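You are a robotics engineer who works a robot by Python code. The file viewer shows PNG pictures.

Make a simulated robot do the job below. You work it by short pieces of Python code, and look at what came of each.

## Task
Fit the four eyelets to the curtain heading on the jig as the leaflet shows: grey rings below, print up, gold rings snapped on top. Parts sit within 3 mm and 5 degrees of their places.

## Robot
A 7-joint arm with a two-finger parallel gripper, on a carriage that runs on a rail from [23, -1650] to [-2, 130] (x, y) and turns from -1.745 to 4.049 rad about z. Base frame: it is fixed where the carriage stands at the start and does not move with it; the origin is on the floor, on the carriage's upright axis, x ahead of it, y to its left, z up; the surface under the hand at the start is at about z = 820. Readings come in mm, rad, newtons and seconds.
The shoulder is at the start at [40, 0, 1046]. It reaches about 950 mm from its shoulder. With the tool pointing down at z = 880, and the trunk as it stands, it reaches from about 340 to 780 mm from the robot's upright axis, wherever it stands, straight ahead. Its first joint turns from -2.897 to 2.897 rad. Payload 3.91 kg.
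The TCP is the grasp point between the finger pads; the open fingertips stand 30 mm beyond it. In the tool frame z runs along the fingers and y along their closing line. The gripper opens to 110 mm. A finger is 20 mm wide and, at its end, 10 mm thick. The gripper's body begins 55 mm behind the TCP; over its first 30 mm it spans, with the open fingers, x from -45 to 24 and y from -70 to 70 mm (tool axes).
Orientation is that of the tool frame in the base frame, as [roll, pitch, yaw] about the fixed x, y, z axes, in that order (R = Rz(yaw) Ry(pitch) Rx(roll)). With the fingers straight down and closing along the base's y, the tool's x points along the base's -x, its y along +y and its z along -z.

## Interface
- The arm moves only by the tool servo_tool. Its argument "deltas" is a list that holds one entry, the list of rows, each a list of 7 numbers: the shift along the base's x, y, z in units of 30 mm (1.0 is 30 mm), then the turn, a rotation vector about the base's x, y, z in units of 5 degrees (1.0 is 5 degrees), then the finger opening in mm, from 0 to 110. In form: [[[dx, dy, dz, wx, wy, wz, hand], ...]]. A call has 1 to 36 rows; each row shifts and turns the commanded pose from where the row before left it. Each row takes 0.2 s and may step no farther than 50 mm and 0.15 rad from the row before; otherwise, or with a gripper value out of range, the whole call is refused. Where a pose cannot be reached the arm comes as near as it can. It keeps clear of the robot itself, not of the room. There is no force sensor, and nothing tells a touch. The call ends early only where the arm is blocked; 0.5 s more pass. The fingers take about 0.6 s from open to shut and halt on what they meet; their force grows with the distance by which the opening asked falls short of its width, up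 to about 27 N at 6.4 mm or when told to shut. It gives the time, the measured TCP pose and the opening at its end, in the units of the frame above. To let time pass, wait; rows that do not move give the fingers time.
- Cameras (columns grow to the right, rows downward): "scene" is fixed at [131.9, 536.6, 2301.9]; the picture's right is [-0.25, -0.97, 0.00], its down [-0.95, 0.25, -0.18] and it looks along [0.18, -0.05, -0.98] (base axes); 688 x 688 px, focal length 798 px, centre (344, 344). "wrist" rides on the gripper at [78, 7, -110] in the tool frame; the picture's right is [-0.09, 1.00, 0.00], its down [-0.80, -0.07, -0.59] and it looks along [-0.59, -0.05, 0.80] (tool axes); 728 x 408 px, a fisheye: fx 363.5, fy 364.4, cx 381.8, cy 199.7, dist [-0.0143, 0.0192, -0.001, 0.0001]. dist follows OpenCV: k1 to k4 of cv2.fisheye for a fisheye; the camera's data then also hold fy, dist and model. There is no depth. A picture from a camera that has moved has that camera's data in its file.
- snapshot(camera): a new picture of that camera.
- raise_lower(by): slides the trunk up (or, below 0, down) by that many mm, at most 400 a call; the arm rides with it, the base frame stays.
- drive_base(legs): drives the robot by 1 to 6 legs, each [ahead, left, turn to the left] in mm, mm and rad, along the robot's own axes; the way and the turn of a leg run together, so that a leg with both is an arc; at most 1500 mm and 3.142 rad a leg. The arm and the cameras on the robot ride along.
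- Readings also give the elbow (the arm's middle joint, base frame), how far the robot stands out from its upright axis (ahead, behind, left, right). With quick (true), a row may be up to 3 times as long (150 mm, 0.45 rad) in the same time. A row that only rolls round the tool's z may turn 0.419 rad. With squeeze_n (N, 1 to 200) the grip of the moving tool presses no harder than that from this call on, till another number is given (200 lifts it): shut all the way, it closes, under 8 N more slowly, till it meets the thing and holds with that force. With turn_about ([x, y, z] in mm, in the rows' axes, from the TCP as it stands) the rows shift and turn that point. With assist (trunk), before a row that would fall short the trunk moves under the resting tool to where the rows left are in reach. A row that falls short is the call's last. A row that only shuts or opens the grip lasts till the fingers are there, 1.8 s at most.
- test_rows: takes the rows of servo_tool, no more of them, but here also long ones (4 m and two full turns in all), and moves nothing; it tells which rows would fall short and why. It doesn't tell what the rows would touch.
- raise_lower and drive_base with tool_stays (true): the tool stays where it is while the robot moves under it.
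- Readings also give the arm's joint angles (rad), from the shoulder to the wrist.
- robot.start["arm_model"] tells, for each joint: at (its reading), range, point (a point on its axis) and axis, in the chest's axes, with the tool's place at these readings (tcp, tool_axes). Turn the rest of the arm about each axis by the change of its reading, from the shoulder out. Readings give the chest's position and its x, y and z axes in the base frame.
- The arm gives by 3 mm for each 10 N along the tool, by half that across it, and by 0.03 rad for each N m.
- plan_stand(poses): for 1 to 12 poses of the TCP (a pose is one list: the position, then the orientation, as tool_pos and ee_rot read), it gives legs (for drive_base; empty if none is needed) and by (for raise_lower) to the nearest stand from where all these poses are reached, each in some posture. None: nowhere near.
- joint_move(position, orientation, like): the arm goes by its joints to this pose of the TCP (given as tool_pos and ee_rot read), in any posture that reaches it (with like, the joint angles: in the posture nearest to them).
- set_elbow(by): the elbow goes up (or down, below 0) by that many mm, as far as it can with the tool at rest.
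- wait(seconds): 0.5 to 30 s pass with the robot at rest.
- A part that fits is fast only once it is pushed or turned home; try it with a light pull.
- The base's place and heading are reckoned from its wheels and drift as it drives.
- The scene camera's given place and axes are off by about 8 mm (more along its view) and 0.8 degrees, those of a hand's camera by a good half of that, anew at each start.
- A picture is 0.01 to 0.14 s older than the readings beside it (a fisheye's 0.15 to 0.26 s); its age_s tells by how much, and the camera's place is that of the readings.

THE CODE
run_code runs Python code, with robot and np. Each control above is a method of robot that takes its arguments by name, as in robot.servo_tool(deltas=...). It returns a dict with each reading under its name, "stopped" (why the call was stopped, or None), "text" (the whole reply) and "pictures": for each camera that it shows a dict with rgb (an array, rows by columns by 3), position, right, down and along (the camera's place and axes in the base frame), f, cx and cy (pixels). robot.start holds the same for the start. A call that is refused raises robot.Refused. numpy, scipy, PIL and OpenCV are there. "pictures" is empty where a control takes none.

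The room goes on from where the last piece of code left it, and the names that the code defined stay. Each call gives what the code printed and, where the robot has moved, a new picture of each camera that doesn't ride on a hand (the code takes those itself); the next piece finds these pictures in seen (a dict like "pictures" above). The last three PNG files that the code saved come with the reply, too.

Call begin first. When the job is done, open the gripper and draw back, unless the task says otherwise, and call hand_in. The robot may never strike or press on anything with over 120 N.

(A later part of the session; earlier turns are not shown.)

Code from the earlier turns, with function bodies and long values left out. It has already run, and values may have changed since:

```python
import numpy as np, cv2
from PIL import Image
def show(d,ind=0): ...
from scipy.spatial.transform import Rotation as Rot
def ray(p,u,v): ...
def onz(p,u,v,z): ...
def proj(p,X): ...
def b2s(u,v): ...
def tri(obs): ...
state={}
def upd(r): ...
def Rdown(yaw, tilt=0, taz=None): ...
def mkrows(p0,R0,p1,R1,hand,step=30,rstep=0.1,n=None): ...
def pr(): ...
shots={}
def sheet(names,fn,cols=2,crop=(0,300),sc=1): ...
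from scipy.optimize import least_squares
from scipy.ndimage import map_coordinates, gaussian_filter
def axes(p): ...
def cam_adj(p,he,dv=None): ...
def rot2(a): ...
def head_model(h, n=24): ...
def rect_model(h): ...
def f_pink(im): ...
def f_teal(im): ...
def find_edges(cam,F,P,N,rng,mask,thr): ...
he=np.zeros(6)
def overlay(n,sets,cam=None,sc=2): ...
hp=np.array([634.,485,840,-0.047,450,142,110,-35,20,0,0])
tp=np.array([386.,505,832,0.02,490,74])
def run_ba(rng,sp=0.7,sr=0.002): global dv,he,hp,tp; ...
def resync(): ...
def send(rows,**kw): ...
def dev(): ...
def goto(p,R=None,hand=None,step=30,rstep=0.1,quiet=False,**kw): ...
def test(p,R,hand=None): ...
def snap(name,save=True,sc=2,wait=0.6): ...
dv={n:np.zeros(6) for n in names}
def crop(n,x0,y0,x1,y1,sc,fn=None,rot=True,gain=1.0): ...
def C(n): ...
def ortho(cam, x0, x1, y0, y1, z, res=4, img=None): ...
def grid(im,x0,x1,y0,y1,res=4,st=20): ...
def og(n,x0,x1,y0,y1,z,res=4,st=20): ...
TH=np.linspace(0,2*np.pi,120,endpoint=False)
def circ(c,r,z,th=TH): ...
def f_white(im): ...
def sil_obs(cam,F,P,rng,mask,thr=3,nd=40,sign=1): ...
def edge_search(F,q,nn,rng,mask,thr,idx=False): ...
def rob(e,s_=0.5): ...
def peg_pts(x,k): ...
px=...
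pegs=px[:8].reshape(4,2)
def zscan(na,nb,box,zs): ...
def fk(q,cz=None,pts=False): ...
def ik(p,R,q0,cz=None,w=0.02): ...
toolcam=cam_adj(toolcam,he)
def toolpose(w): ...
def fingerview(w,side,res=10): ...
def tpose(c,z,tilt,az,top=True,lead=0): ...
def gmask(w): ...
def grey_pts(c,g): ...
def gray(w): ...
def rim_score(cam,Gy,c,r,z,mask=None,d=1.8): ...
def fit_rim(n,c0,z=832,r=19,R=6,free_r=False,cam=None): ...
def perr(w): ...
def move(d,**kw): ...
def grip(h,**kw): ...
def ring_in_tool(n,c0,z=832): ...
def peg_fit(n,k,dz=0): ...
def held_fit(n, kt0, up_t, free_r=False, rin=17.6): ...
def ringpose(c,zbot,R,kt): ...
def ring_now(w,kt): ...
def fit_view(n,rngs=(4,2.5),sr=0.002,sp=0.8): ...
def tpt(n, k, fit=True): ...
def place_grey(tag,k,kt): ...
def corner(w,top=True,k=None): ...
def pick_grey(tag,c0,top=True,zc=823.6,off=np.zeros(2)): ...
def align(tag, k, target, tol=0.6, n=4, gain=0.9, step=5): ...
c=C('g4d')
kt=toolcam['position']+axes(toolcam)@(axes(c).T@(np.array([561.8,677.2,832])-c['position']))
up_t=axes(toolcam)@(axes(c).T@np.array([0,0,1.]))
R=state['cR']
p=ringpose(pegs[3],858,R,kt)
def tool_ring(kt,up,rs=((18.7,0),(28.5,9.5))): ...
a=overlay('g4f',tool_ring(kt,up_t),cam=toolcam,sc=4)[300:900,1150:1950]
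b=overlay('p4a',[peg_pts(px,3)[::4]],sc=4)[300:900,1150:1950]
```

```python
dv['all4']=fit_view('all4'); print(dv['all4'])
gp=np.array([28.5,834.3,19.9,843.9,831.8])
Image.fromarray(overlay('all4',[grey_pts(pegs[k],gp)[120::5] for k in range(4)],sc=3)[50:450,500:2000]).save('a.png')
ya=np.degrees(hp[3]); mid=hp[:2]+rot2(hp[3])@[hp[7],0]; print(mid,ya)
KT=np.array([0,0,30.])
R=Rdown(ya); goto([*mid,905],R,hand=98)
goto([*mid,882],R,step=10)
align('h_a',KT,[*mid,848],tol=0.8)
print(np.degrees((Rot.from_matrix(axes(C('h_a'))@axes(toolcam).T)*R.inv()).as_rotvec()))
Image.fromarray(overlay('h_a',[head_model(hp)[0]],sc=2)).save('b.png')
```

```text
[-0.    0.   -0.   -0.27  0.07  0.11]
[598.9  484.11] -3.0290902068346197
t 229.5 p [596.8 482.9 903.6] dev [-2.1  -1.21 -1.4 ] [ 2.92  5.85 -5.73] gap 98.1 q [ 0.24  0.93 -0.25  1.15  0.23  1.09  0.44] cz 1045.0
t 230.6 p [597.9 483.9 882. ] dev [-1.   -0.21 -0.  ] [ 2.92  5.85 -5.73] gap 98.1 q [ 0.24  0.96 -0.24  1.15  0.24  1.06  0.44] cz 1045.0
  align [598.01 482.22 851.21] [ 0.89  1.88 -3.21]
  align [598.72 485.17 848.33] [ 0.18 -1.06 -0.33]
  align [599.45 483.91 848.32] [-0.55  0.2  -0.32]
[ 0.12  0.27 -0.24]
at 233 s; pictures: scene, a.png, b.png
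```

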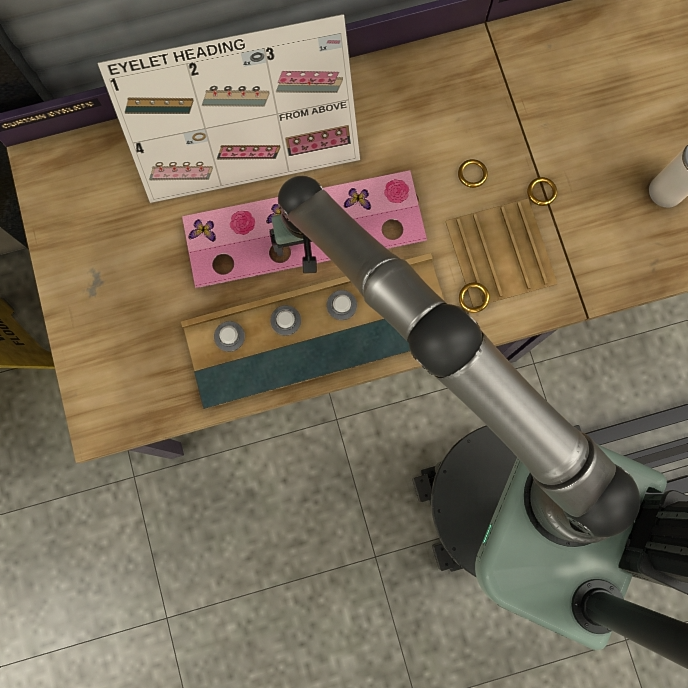

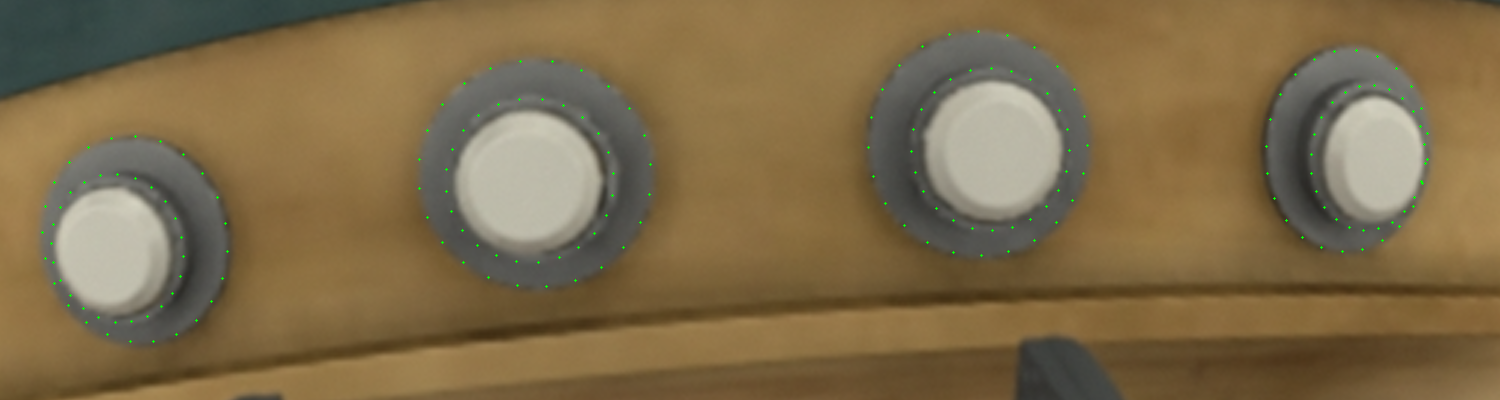

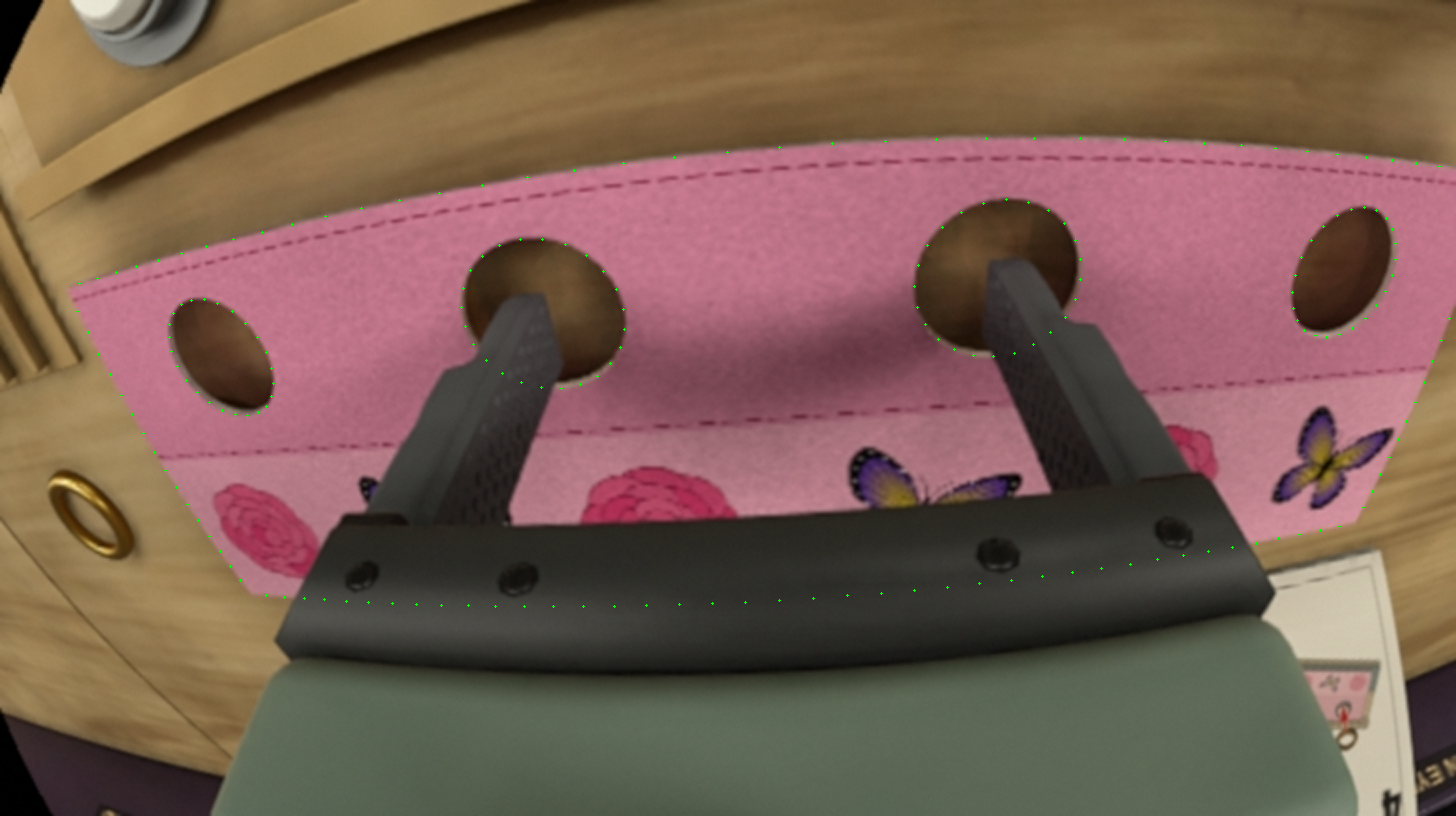

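```python
def head_local():
    P,N=head_model([0,0,0,0,450.3,145.2,110,-37.4,20.87,0,0]); return P+[37.4,0,0],N   # origin: between the middle holes, top face; +x toward the print
PL,NL=head_local()
def head_in_tool(n,x0,rngs=(6,3,2)):
    w=shots[n]; fp=f_pink(w['rgb']); m=cv2.dilate(gmask(w).astype(np.uint8),np.ones((5,5),np.uint8))>0; x=np.array(x0,float)
    R0=Rot.from_matrix(np.diag([-1.,1,-1]))
    def camx(x):
        # tool camera expressed in the heading's frame
        Rh=Rot.from_rotvec(x[:3])*R0; c=dict(toolcam); c['position']=Rh.inv().apply(toolcam['position']-x[3:]); c['right'],c['down'],c['along']=Rh.inv().apply(axes(toolcam).T); return c
    for rng in rngs:
        i,uv,nn=find_edges(camx(x),fp,PL,NL,rng,m,4)
        s_=least_squares(lambda x:rob(((proj(camx(x),PL[i])-uv)*nn).sum(1)),x,x_scale=[.01]*3+[1]*3); x=s_.x
    print('   heading in tool: rot',np.degrees(x[:3]),'pos',x[3:],'n',len(i),'rms %.2f'%np.sqrt(np.mean(s_.fun**2)))
    return x,Rot.from_rotvec(x[:3])*R0
move([0,0,-12.6],step=4); snap('h_b',False); print(tpt('h_b',KT))
hx,_=head_in_tool('h_b',[0,0,0,0,0,23.5])
grip(82); grip(0,squeeze_n=26); snap('h_c',False); hx,_=head_in_tool('h_c',hx)
```

```text
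t 234.5 p [599.5 483.5 863.9] dev [-0.37 -1.34 -1.96] [ 2.92  5.85 -5.73] gap 98.1 q [ 0.24  0.99 -0.24  1.14  0.24  1.04  0.44] cz 1045.0
[599.42 483.77 834.5 ]
   heading in tool: rot [ 0.05 -0.35 -0.25] pos [ 0.66  0.34 22.46] n 140 rms 0.36
gap 82.4 dev [-0.57 -1.34 -1.66] [-0.65 -0.97 -5.73]
gap 68.7 dev [-0.57 -1.24 -1.86] [-0.65 -0.97 -5.73]
   heading in tool: rot [0.01 0.07 0.06] pos [ 0.32  0.02 22.44] n 129 rms 0.37
at 239 s; pictures: scene
```

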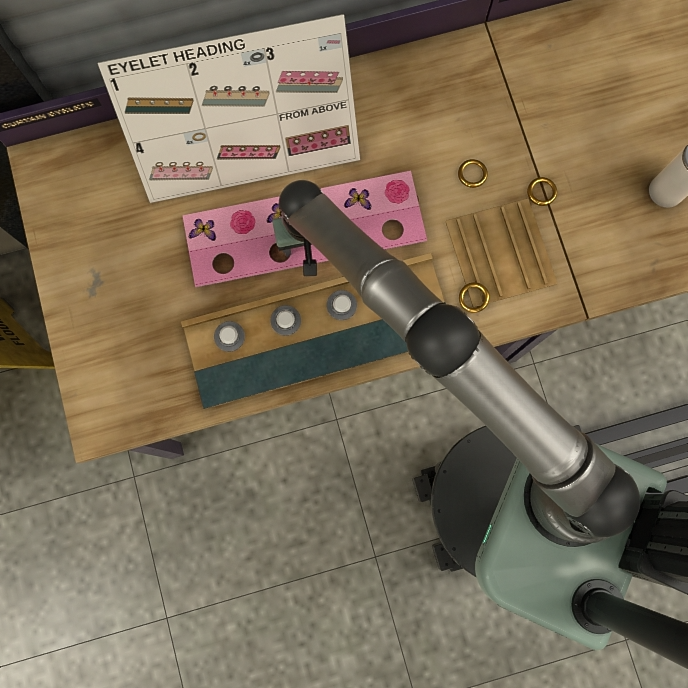

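```python
assert 66<state['gap']<77
move([0,0,12],step=3); snap('h_d'); hx,_=head_in_tool('h_d',hx)
snap('h_e',False,wait=3); hx,_=head_in_tool('h_e',hx); print(state['gap'])
```

```text
t 239.7 p [598.3 483.6 876.8] dev [-1.57 -1.24 -1.06] [-0.54  1.03 -5.72] gap 68.7 q [ 0.24  0.97 -0.25  1.15  0.23  1.05  0.45] cz 1045.0
   heading in tool: rot [0.01 0.04 0.05] pos [ 0.27 -0.06 22.48] n 129 rms 0.39
   heading in tool: rot [0.01 0.09 0.05] pos [ 0.27 -0.02 22.48] n 129 rms 0.39
68.7
at 243 s; pictures: scene, h_d.png
```

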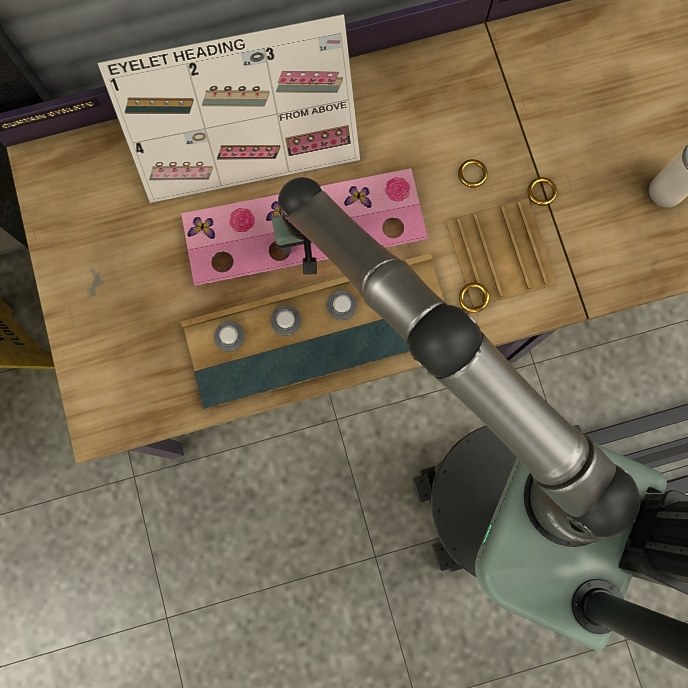

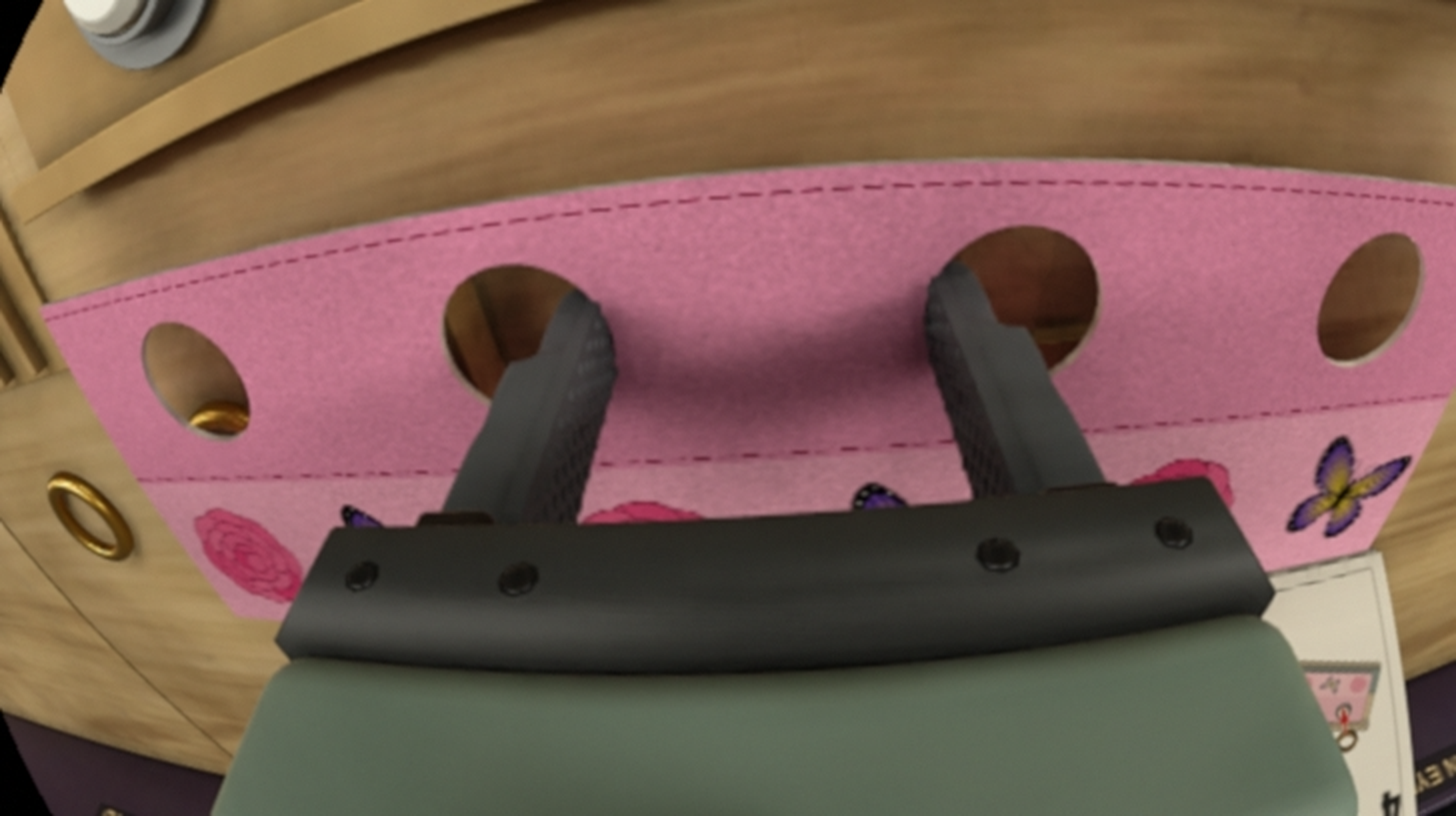

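```python
use_head=False
move([0,0,40],step=8)
goto([470,495,920],step=15)
ja=np.degrees(np.arctan2(pegs[3,0]-pegs[0,0],pegs[0,1]-pegs[3,1])); print('jig yaw',ja)
print(test(state['cp'],Rdown(ya+92)))
goto(state['cp'],Rdown(ya+92),rstep=0.06); snap('h_f',False); hx,_=head_in_tool('h_f',hx)
```

```text
t 244.7 p [599.9 484.5 918.7] dev [ 0.03 -0.34  0.84] [-0.65 -0.97 -5.73] gap 68.7 q [ 0.24  0.92 -0.25  1.13  0.22  1.12  0.45] cz 1045.0
t 247.0 p [467.7 493.5 919.3] dev [-2.3 -1.5 -0.7] [-0.65 -0.97 -5.73] gap 68.4 q [ 0.05  0.66 -0.26  1.63  0.2   0.88  0.55] cz 1045.0
jig yaw 0.7683653908767425
every row is in reach
t 252.8 p [469.2 495.5 918.5] dev [-0.8  0.5 -1.5] [0.01 0.41 2.76] gap 68.4 q [ 0.33  0.65  0.13  1.62 -0.1   0.88 -0.83] cz 1045.0
   heading in tool: rot [-0.    0.18  0.06] pos [ 0.29 -0.16 22.56] n 129 rms 0.47
at 253 s; pictures: scene
```

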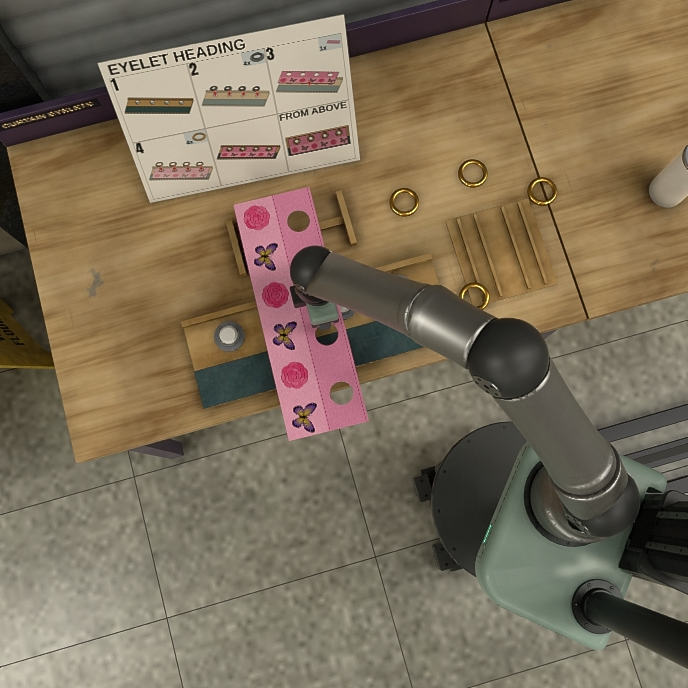

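```python
print(test(state['cp'],Rdown(180+ja)))
goto(state['cp'],Rdown(180+ja),rstep=0.06)
jm=pegs.mean(0); goto([*jm,900],step=8)
snap('h_g'); hx,Rh=head_in_tool('h_g',hx)
```

```text
every row is in reach
t 259.2 p [469.4 495.1 918.6] dev [-0.6  0.1 -1.4] [-0.42  0.99 -0.41] gap 68.4 q [ 0.59  0.7   0.5   1.62 -0.4   0.92 -2.21] cz 1045.0
t 260.2 p [471.  505.8 898.9] dev [-1.38 -0.26 -1.1 ] [-0.42  0.99 -0.41] gap 68.4 q [ 0.56  0.75  0.49  1.6  -0.42  0.9  -2.19] cz 1045.0
   heading in tool: rot [0.02 0.18 0.06] pos [ 0.37  0.01 22.44] n 129 rms 0.41
at 261 s; pictures: scene, h_g.png
```

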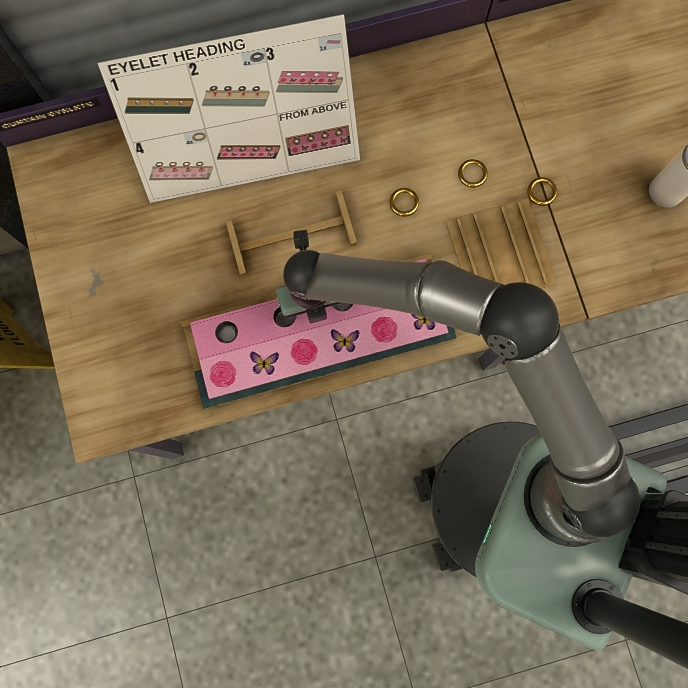

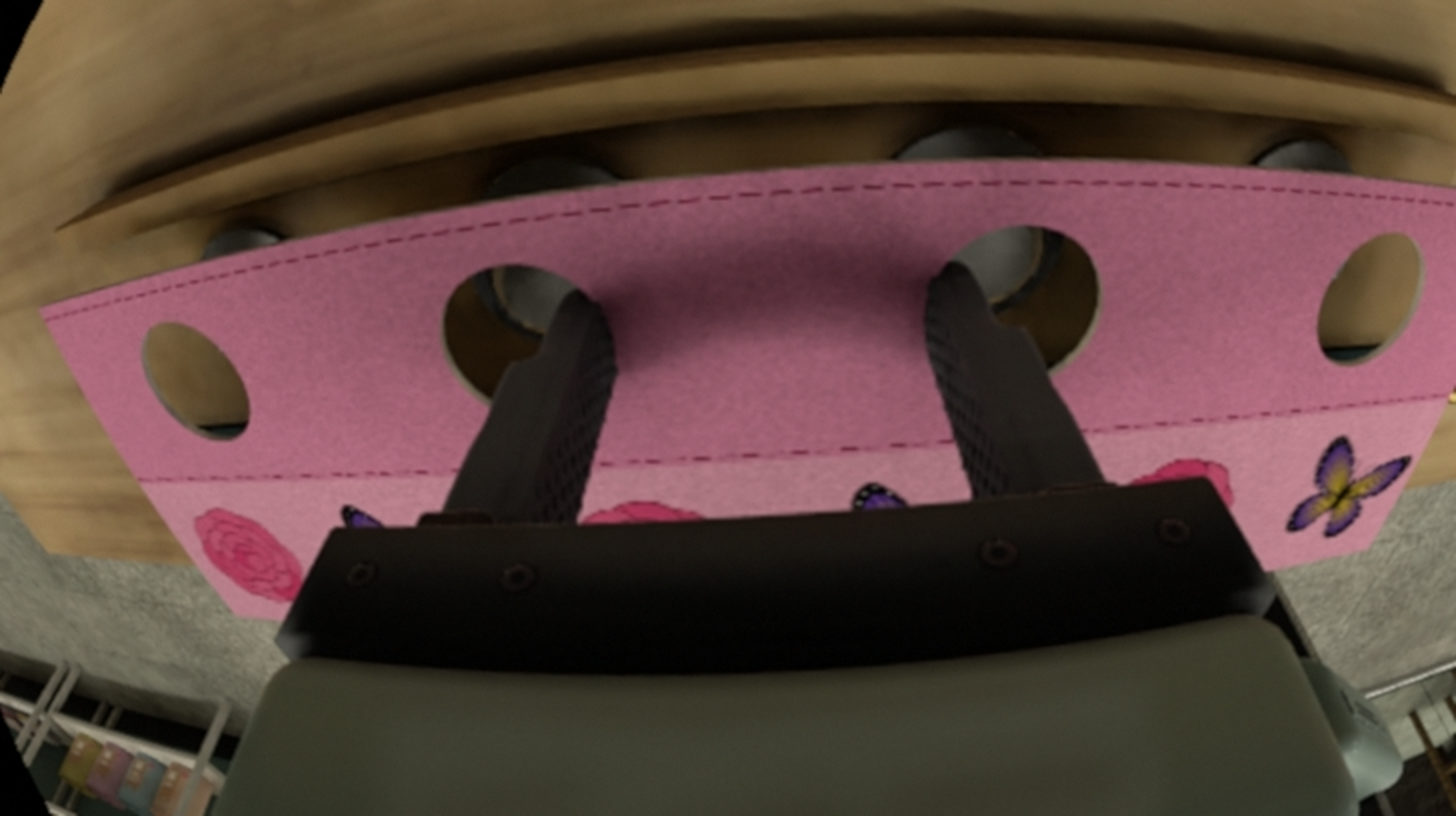

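```python
JA=np.radians(ja); JR=rot2(JA)
def J2W(P): P=np.atleast_2d(P).astype(float); return np.c_[P[:,:2]@JR.T+jm,P[:,2]]
def W2J(P): P=np.atleast_2d(P).astype(float); return np.c_[(P[:,:2]-jm)@JR,P[:,2]]
def fence_model(f):
    t=np.linspace(-238,238,60)
    P=np.r_[np.c_[f[0]+0*t,t,f[2]+0*t],np.c_[f[1]+0*t,t,f[2]+0*t]]; N=np.r_[np.tile([-1.,0],(60,1)),np.tile([1.,0],(60,1))]
    return J2W(P),np.c_[N@JR.T,np.zeros(120)]
fp_=np.array([38.3,50.3,844.7])
vs=['c0','c1','c2','c3','c8','c9','c10','c11','c7','all4','g4a','p2a','p3a','c6','c14','c15']
for rng in(2.5,1.5):
    P,N=fence_model(fp_); ob=[]
    for n in vs:
        c=C(n); i,uv,nn=find_edges(c,gray(shots[n]),P,N,rng,gmask(shots[n]),3); ob.append((c,i,uv,nn))
    s_=least_squares(lambda f:np.concatenate([rob(((proj(c,fence_model(f)[0][i])-uv)*nn).sum(1)) for c,i,uv,nn in ob]),fp_); fp_=s_.x; print(fp_,len(s_.fun),np.sqrt(np.mean(s_.fun**2)))
al=np.radians(12.7)
def head_target(al,z0,dx=0.0):
    Rw=Rot.from_euler('z',180+ja,degrees=True)*Rot.from_euler('y',al)
    x=-110+110*np.cos(al)-2*np.sin(al)+dx
    return J2W([x,0,z0])[0],Rw
def tool_for(pw,Rw,hx,Rh):
    Rt=Rw*Rh.inv(); return pw-Rt.apply(hx[3:]),Rt
pw,Rw=head_target(al,872,0.5); p,R=tool_for(pw,Rw,hx,Rh); print(p,R.as_euler('xyz'),pw+Rw.apply([110,0,-2]),test(p,R))
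goto(p,R,step=4,rstep=0.04)
pw,Rw=head_target(al,866,0.5); p,R=tool_for(pw,Rw,hx,Rh); goto(p,R,step=3)
snap('h_h',False); hx,Rh=head_in_tool('h_h',hx)
a=overlay('h_h',[fence_model(fp_)[0]]+[circ(c,13,850.5,TH[::4]) for c in pegs]+[circ(c,28.5,834.3,TH[::4]) for c in pegs]); Image.fromarray((255*(a/255.)**0.7).astype(np.uint8)).save('a.png')
```

```text
[ 38.07  49.69 844.85] 1077 0.478906816739563
[ 38.07  49.69 844.86] 1080 0.48787698385193995
[464.52 505.96 893.82] [ 3.14 -0.22  0.01] [362.89 504.59 845.87] every row is in reach
t 262.6 p [464.9 506.6 891.9] dev [ 0.38  0.64 -1.92] [ 2.1  -1.47  1.01] gap 68.4 q [ 0.43  0.66  0.35  1.76 -0.6   0.67 -1.98] cz 1045.0
t 263.5 p [464.7 504.5 887.6] dev [ 0.18 -1.46 -0.22] [2.07 0.53 0.  ] gap 68.4 q [ 0.42  0.67  0.35  1.76 -0.6   0.66 -1.97] cz 1045.0
   heading in tool: rot [ 0.01 -0.07  0.06] pos [ 0.32 -0.01 22.52] n 129 rms 0.50
at 264 s; pictures: scene, a.png
```

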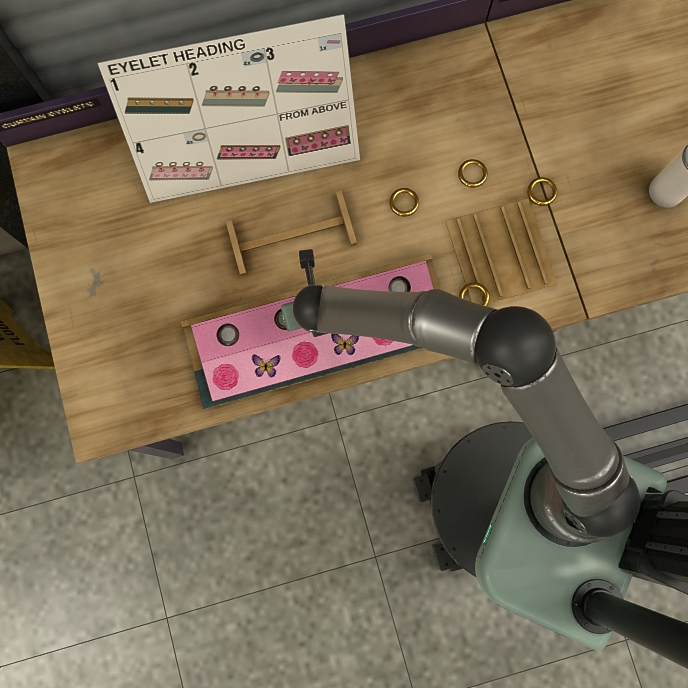

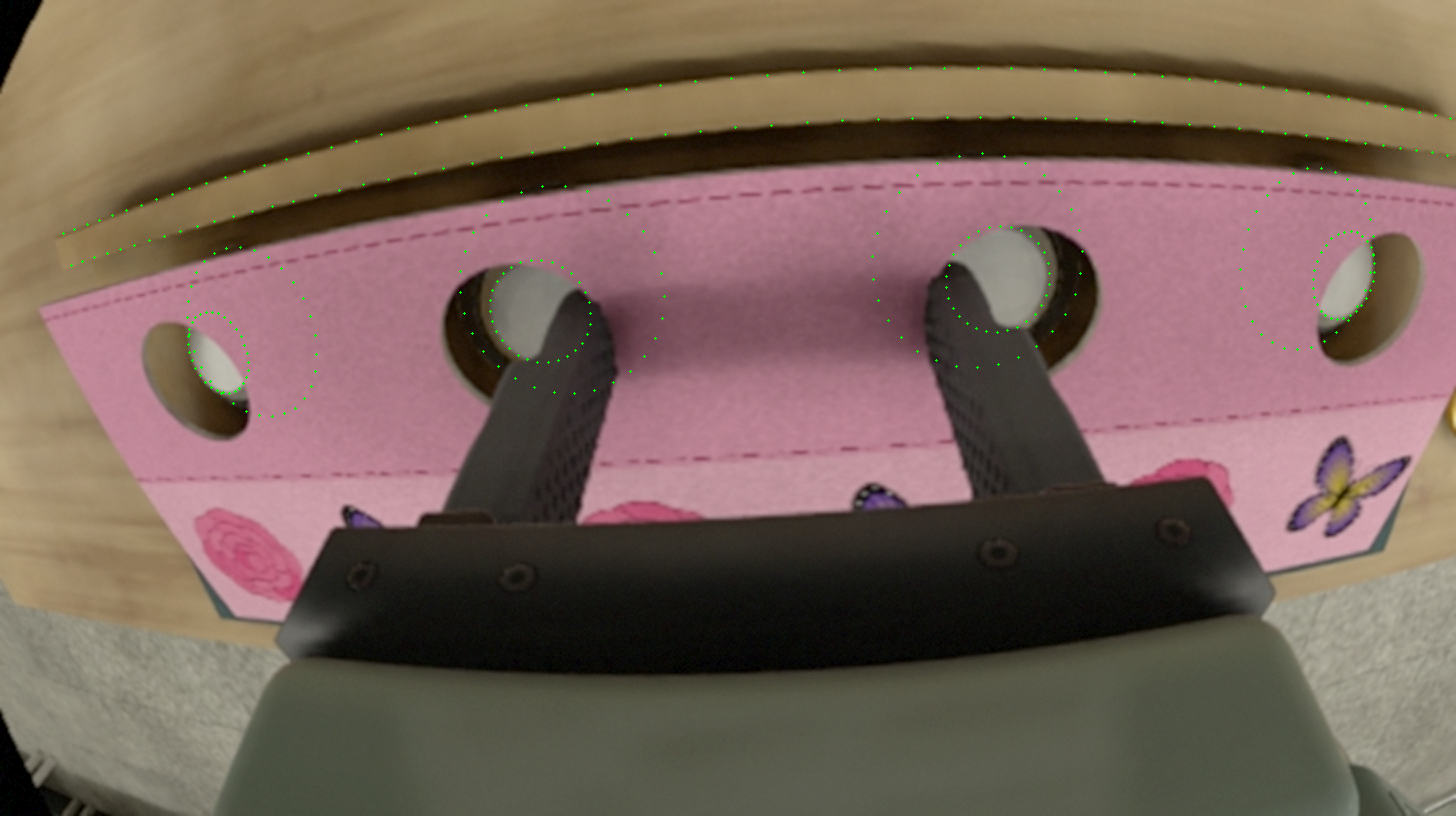

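```python
def fit_view(n,rngs=(3,2),sr=0.002,sp=0.8,verbose=False):
    w=shots[n]; d=np.zeros(6); Gy=gray(w); Fw=f_white(w['rgb']); ft=f_teal(w['rgb']); fpk=f_pink(w['rgb'])
    m=cv2.dilate(gmask(w).astype(np.uint8),np.ones((3,3),np.uint8))>0
    pk=gaussian_filter(fpk,1)>18
    mp=m|pk
    PF,NF=fence_model(fp_); PT,NT=rect_model(tp)
    for rng in rngs:
        cam=cam_adj(w,he,d)
        i,uv,nn=find_edges(cam,Gy,PF,NF,rng,mp,3); j,uv2,nn2=find_edges(cam,ft,PT,NT,rng,mp,4)
        vis=((cam['position']-PT[j])*NT[j]).sum(1)<5
        P=np.r_[PF[i],PT[j[vis]]]; uv=np.r_[uv,uv2[vis]]; nn=np.r_[nn,nn2[vis]]
        po=[]
        if use_pegs:
            for k in range(4):
                a,b=sil_obs(cam,Gy,peg_pts(px,k)[120:],min(rng,2),mp,thr=10)
                if len(a): po.append((peg_pts(px,k)[120:],a,b))
        def res(x):
            c=cam_adj(w,he,x)
            return np.concatenate([rob(((proj(c,P)-uv)*nn).sum(1)),x[:3]/sr,x[3:]/sp]+[rob((proj(c,Q)@b.T).max(0)-(a*b).sum(1)) for Q,a,b in po])
        s_=least_squares(res,d,x_scale=[.01]*3+[1]*3); d=s_.x
    if verbose: print('   view',len(i),vis.sum(),[len(a) for _,a,_ in po],d[:3]*1000,d[3:],'rms %.2f'%np.sqrt(np.mean(s_.fun**2)))
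    return d
use_pegs=True
def head_world(n):
    global hx,Rh
    hx,Rh=head_in_tool(n,hx,(3,2)); dv[n]=fit_view(n,verbose=True); c=C(n); Rt=Rot.from_matrix(axes(c)@axes(toolcam).T)
    pw=tpt(n,hx[3:],False); Rw=Rt*Rh
    print('   print edge (jig frame)',W2J(pw+Rw.apply([[110,-225,-2],[110,225,-2]])).ravel(),'holes',W2J(pw+Rw.apply([[0,-165,0],[0,165,0]])).ravel(),'tip',(pw+Rw.apply([9.7,0,-7.5]))[2])
    return pw,Rw
def head_step(n,z0,dx=0.5,gain=1.0):
    pw,Rw=head_world(n); pt_,Rt_=head_target(al,z0,dx); dR=(Rt_*Rw.inv()).as_rotvec(); d=pt_-pw
    print('   error',d,dR*1000)
    return d,dR
def apply_step(d,dR,gain=1.0,step=2):
    o=state['cp']+state['cR'].apply(hx[3:]); Rn=Rot.from_rotvec(dR*gain)*state['cR']
    goto(o+d*[gain,gain,1]-Rn.apply(hx[3:]),Rn,step=step,quiet=True)
d,dR=head_step('h_h',863.5); apply_step(d,dR)
snap('h_i',False); d,dR=head_step('h_i',863.5)
```

```text
heading in tool: rot [ 0.01 -0.07  0.06] pos [ 0.32 -0.01 22.52] n 129 rms 0.50
   view 111 4 [10, 5, 7, 13] [ 0.63 -0.36 -1.44] [-0.01 -0.68  0.43] rms 0.57
   print edge (jig frame) [-111.13  224.31  839.45 -110.85 -225.69  838.99] holes [  -4.08  164.35  864.92   -3.88 -165.65  864.58] tip 855.3468844901681
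   error [ 1.34  0.67 -1.25] [-0.96 -5.62 -0.63]
   heading in tool: rot [ 0.01 -0.03  0.06] pos [ 0.31  0.01 22.52] n 129 rms 0.47
   view 113 9 [13, 7, 8, 14] [ 0.31  0.48 -0.25] [-0.76 -0.7  -0.04] rms 0.58
   print edge (jig frame) [-109.7   224.95  836.64 -109.35 -225.04  837.25] holes [  -2.91  165.07  863.38   -2.66 -164.93  863.83] tip 854.1153406743781
   error [ 0.16 -0.07 -0.1 ] [ 1.29  4.94 -0.77]
at 265 s; pictures: scene
```

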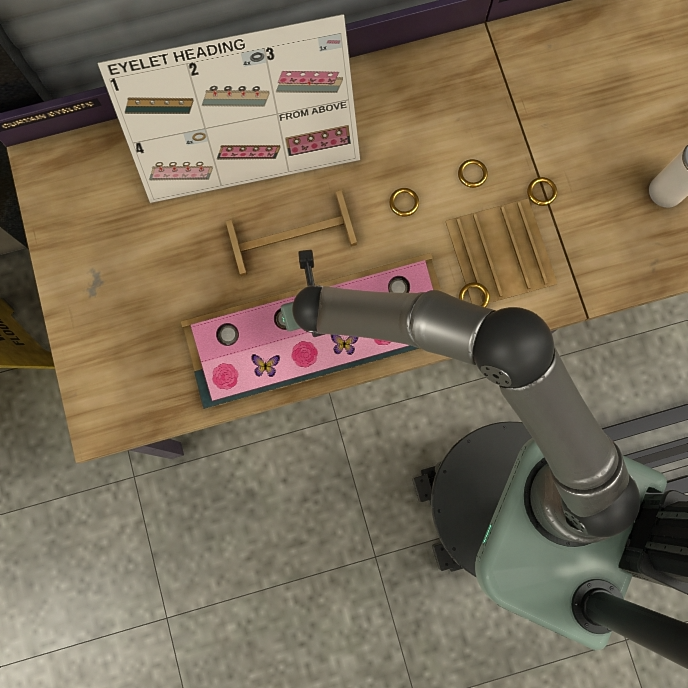

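```python
move([0.1,0,-2.5],step=1.3)
snap('h_j',False); d,dR=head_step('h_j',861)
```

```text
t 265.7 p [465.3 506.7 884.6] dev [-0.54  0.05  0.56] [0.98 0.12 1.16] gap 68.4 q [ 0.42  0.67  0.34  1.76 -0.61  0.65 -1.96] cz 1045.0
   heading in tool: rot [ 0.02 -0.1   0.05] pos [ 0.31 -0.01 22.53] n 129 rms 0.48
   view 111 10 [13, 7, 8, 15] [-0.02  1.04 -0.3 ] [-0.43  0.08  0.04] rms 0.52
   print edge (jig frame) [-109.9   225.11  836.02 -109.56 -224.89  835.89] holes [  -2.96  165.18  862.05   -2.71 -164.82  861.95] tip 852.5565342889101
   error [ 0.21 -0.18 -1.  ] [-0.28 -0.86 -0.76]
at 266 s; pictures: scene
```

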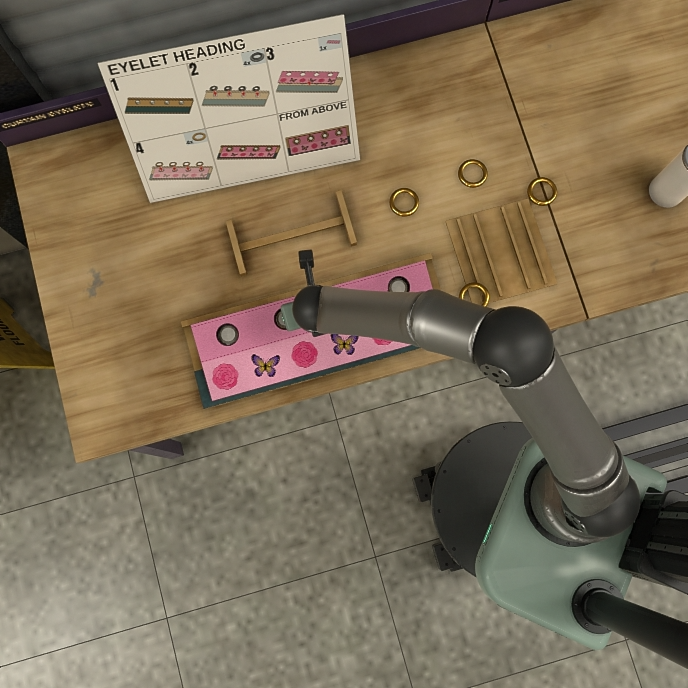

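```python
move([0.2,-0.1,-1.0],step=1.3)
snap('h_k',False); d,dR=head_step('h_k',861)
```

```text
t 266.8 p [465.5 506.7 883.2] dev [-0.54  0.15  0.16] [-1.02  4.1  -1.28] gap 68.4 q [ 0.42  0.68  0.35  1.76 -0.61  0.65 -1.97] cz 1045.0
   heading in tool: rot [ 0.03 -0.62  0.04] pos [ 0.31 -0.05 22.48] n 129 rms 0.48
   view 111 11 [15, 6, 8, 16] [0.74 0.61 0.59] [-0.97  1.17  0.12] rms 0.57
   print edge (jig frame) [-109.83  225.08  836.16 -109.54 -224.92  835.92] holes [  -2.54  165.13  860.65   -2.33 -164.87  860.48] tip 851.2332909461616
   error [-0.2  -0.13  0.44] [ -0.31 -15.05  -0.64]
at 267 s; pictures: scene
```

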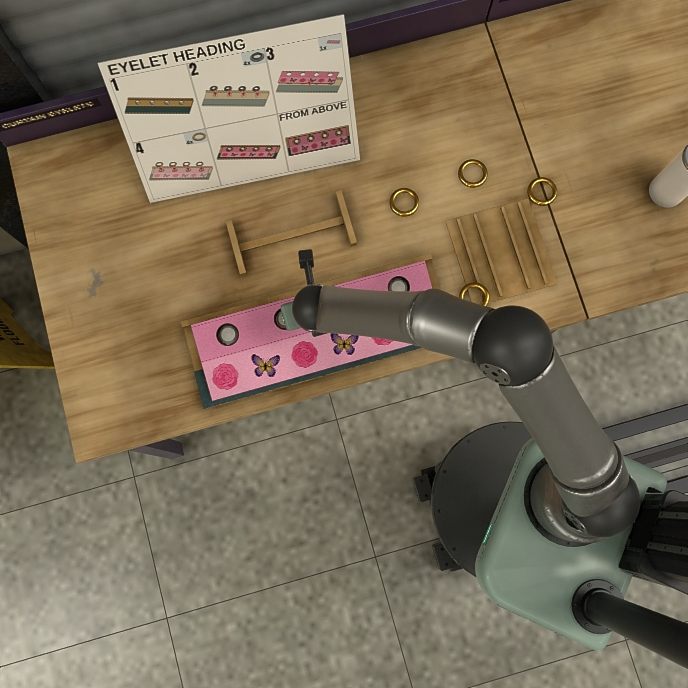

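```python
grip(84); snap('h_l',False)
goto(state['cp']+state['cR'].apply([0,0,-40]),step=10)
goto([*(jm+[0,0]),960],Rdown(180+ja,8,0),hand=110); snap('h_m')
def head_pose(n,x0,rngs=(5,3,2),quiet=False):
    dv[n]=fit_view(n,verbose=not quiet); c=C(n); w=shots[n]; fp=f_pink(w['rgb']); m=cv2.dilate(gmask(w).astype(np.uint8),np.ones((5,5),np.uint8))>0; x=np.array(x0,float)
    R0=Rot.from_euler('z',180+ja,degrees=True)
    def mdl(x): Rw=Rot.from_rotvec(x[:3])*R0; return Rw.apply(PL)+J2W(x[3:])[0],Rw.apply(NL)
    for rng in rngs:
        i,uv,nn=find_edges(c,fp,*mdl(x),rng,m,4)
        s_=least_squares(lambda x:rob(((proj(c,mdl(x)[0][i])-uv)*nn).sum(1)),x,x_scale=[.01]*3+[1]*3); x=s_.x
    print(n,'heading on jig: rot deg',np.degrees(x[:3]),'pos',x[3:],len(i),'rms %.2f'%np.sqrt(np.mean(s_.fun**2))); return x
use_pegs=False
head_pose('h_l',[0,0,0,0,0,837.5]); head_pose('h_m',[0,0,0,0,0,837.5])
Image.fromarray(crop('h_l',0,0,728,320,2,gain=1.3)).save('a.png')
```

```text
gap 83.3 dev [-0.44 -0.35  0.06] [ 2.16 -1.86  1.43]
t 270.3 p [457.5 507.  922.6] dev [0.35 0.51 0.56] [ 0.03 -1.89  0.94] gap 83.7 q [ 0.43  0.6   0.38  1.77 -0.57  0.71 -1.99] cz 1045.0
t 271.2 p [471.  506.  959.9] dev [-1.38 -0.06 -0.1 ] [ 4.5  -4.32  3.09] gap 109.4 q [ 0.52  0.6   0.46  1.66 -0.46  0.87 -2.14] cz 1045.0
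   view 99 21 [] [-0.51  1.97 -0.78] [ 0.68 -0.58  1.1 ] rms 0.54
h_l heading on jig: rot deg [0.   0.14 0.06] pos [  1.15   0.31 837.8 ] 124 rms 0.63
   view 69 19 [] [-1.05  1.86 -0.25] [-0.6  -0.38  0.95] rms 0.57
h_m heading on jig: rot deg [0.02 0.29 0.02] pos [  0.81   0.15 838.26] 155 rms 0.55
at 272 s; pictures: scene, h_m.png, a.png
```

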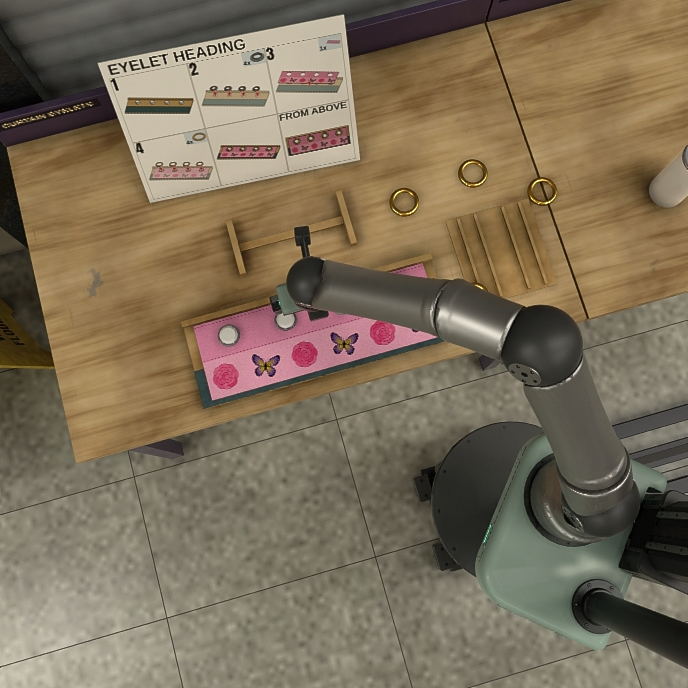

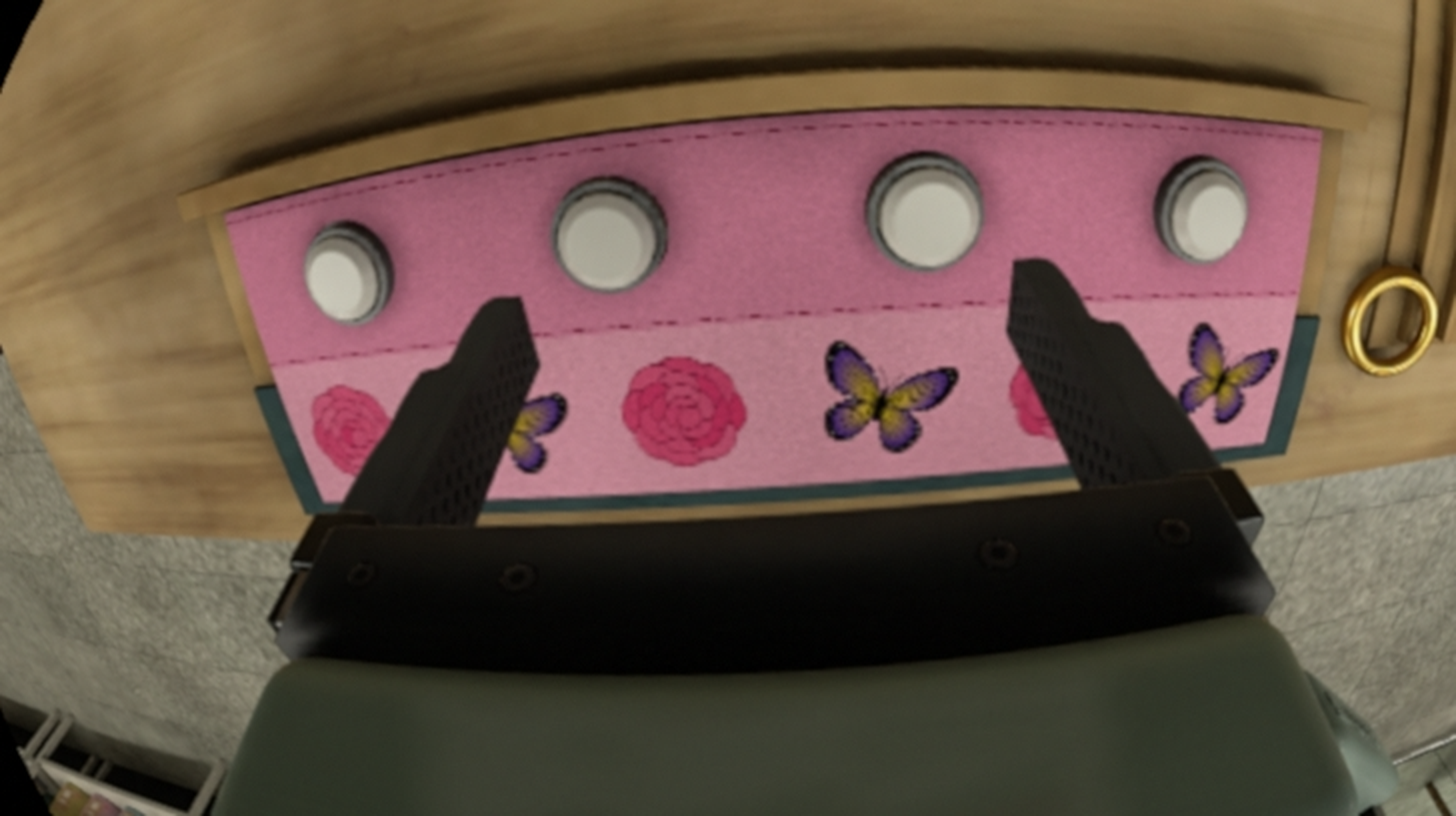

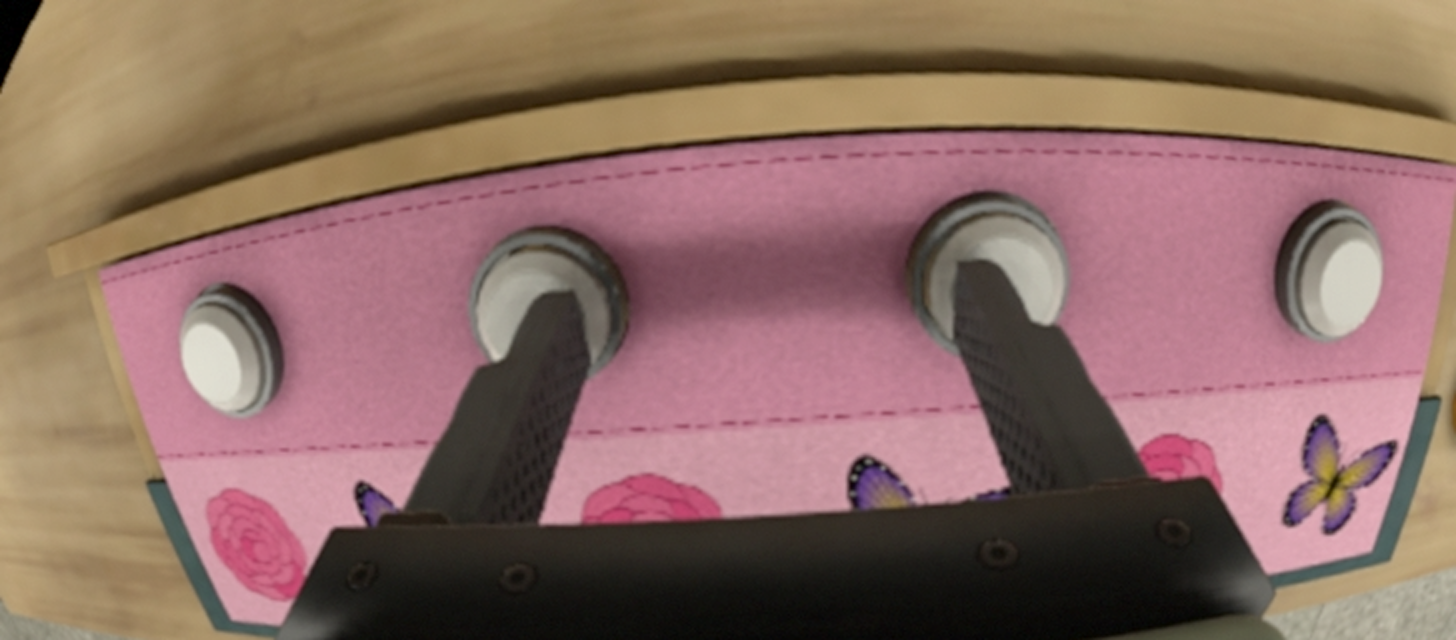

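```python
hj=head_pose('h_m',[0,0,0,0,0,837.5],quiet=True)
goto([520,380,980],Rdown(90,0),quiet=True)
goto([600,250,960],Rdown(0,0),quiet=True); snap('o1',False)
goto([620,100,950],Rdown(0,0),quiet=True); snap('o2',False)
goto([440,200,930],Rdown(0,-10),quiet=True); snap('o3',False)
goto([470,205,900],Rdown(0,20),quiet=True); snap('o4',False)
goto([440,180,900],Rdown(70,15)); snap('o5',False)
goto([620,230,880],Rdown(20,30)); snap('o6',False)
sheet(['o%d'%i for i in range(1,7)],'a.png')
```

```text
h_m heading on jig: rot deg [0.02 0.29 0.02] pos [  0.81   0.15 838.26] 155 rms 0.55
t 289.3 p [441.8 180.4 898.6] dev [ 1.8  0.4 -1.4] [-0.7  -5.49  4.41] gap 109.4 q [ 1.48  0.46  0.61  2.2  -0.01  0.47 -1.26] cz 1045.3
t 292.3 p [620.2 230.5 880.1] dev [0.2 0.5 0.1] [-4.63  1.08 -0.76] gap 109.4 q [ 0.95  0.66  0.18  1.86  0.24  0.13 -0.53] cz 1045.3
at 293 s; pictures: scene, a.png
```

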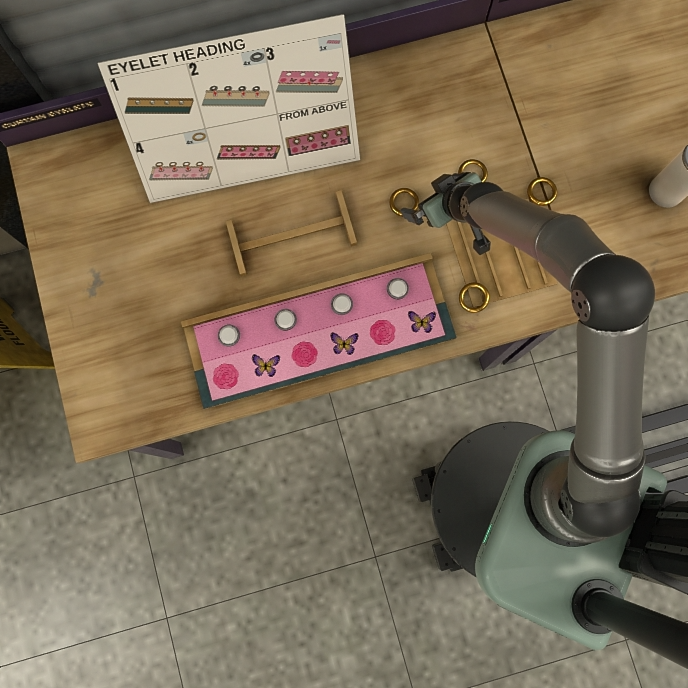

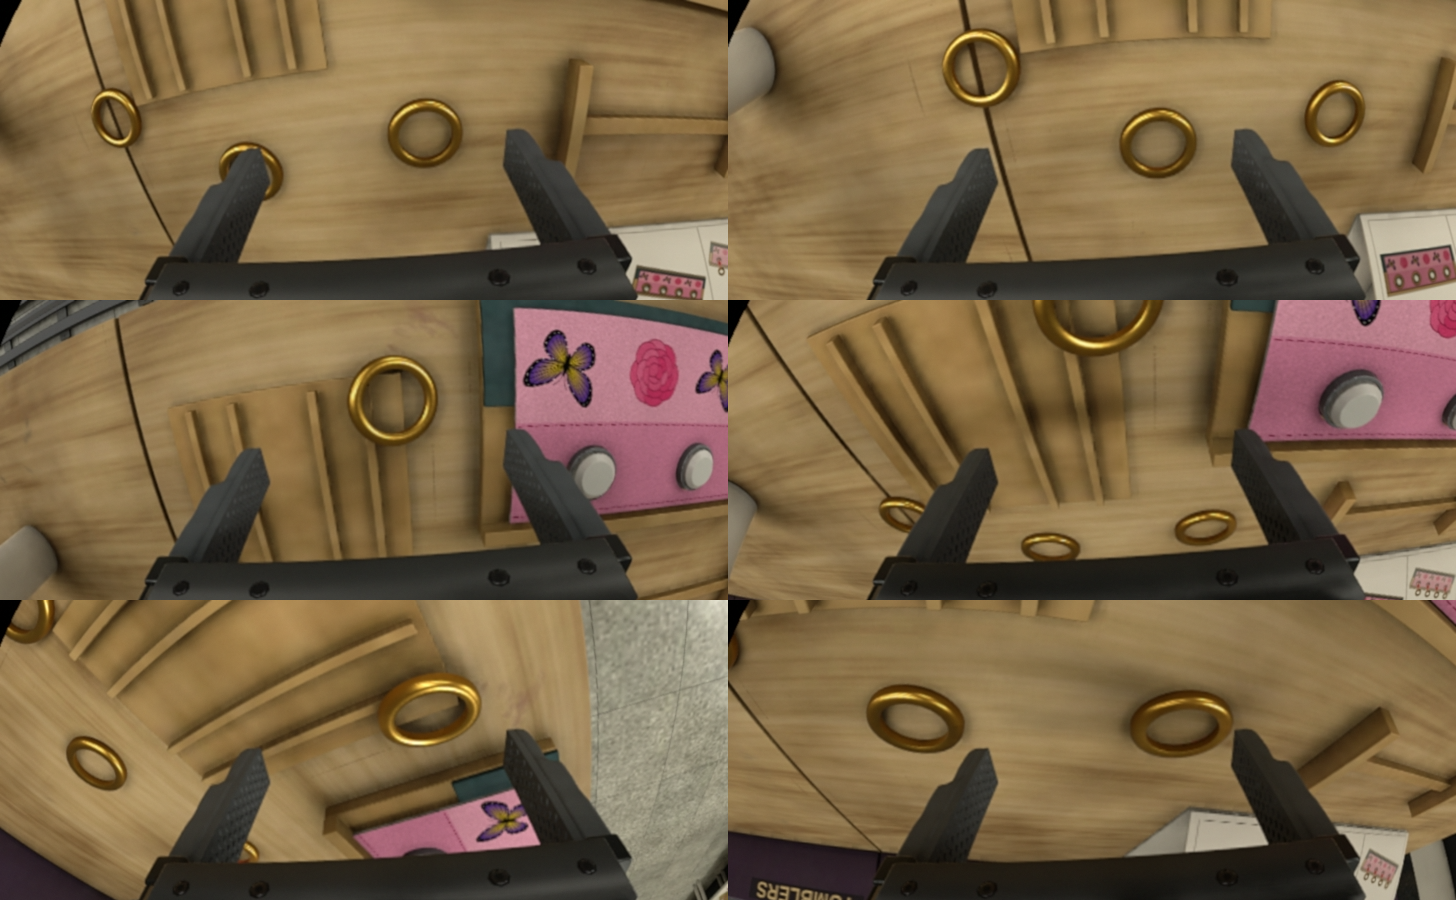

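```python
a=np.hstack([crop('o6',125,70,250,165,6,gain=1.5)[::-1,::-1],crop('o6',390,75,515,170,6,gain=1.5)[::-1,::-1]])
b=np.hstack([crop('o5',365,60,490,155,6,gain=1.5)[::-1,::-1],crop('o3',330,50,455,145,6,gain=1.5)[::-1,::-1]])
Image.fromarray(np.vstack([a,b])).save('a.png')
Image.fromarray(crop('v4',180,30,345,130,8,gain=1.5)[::-1,::-1]).save('b.png')
```

```text
at 293 s; pictures: a.png, b.png
```

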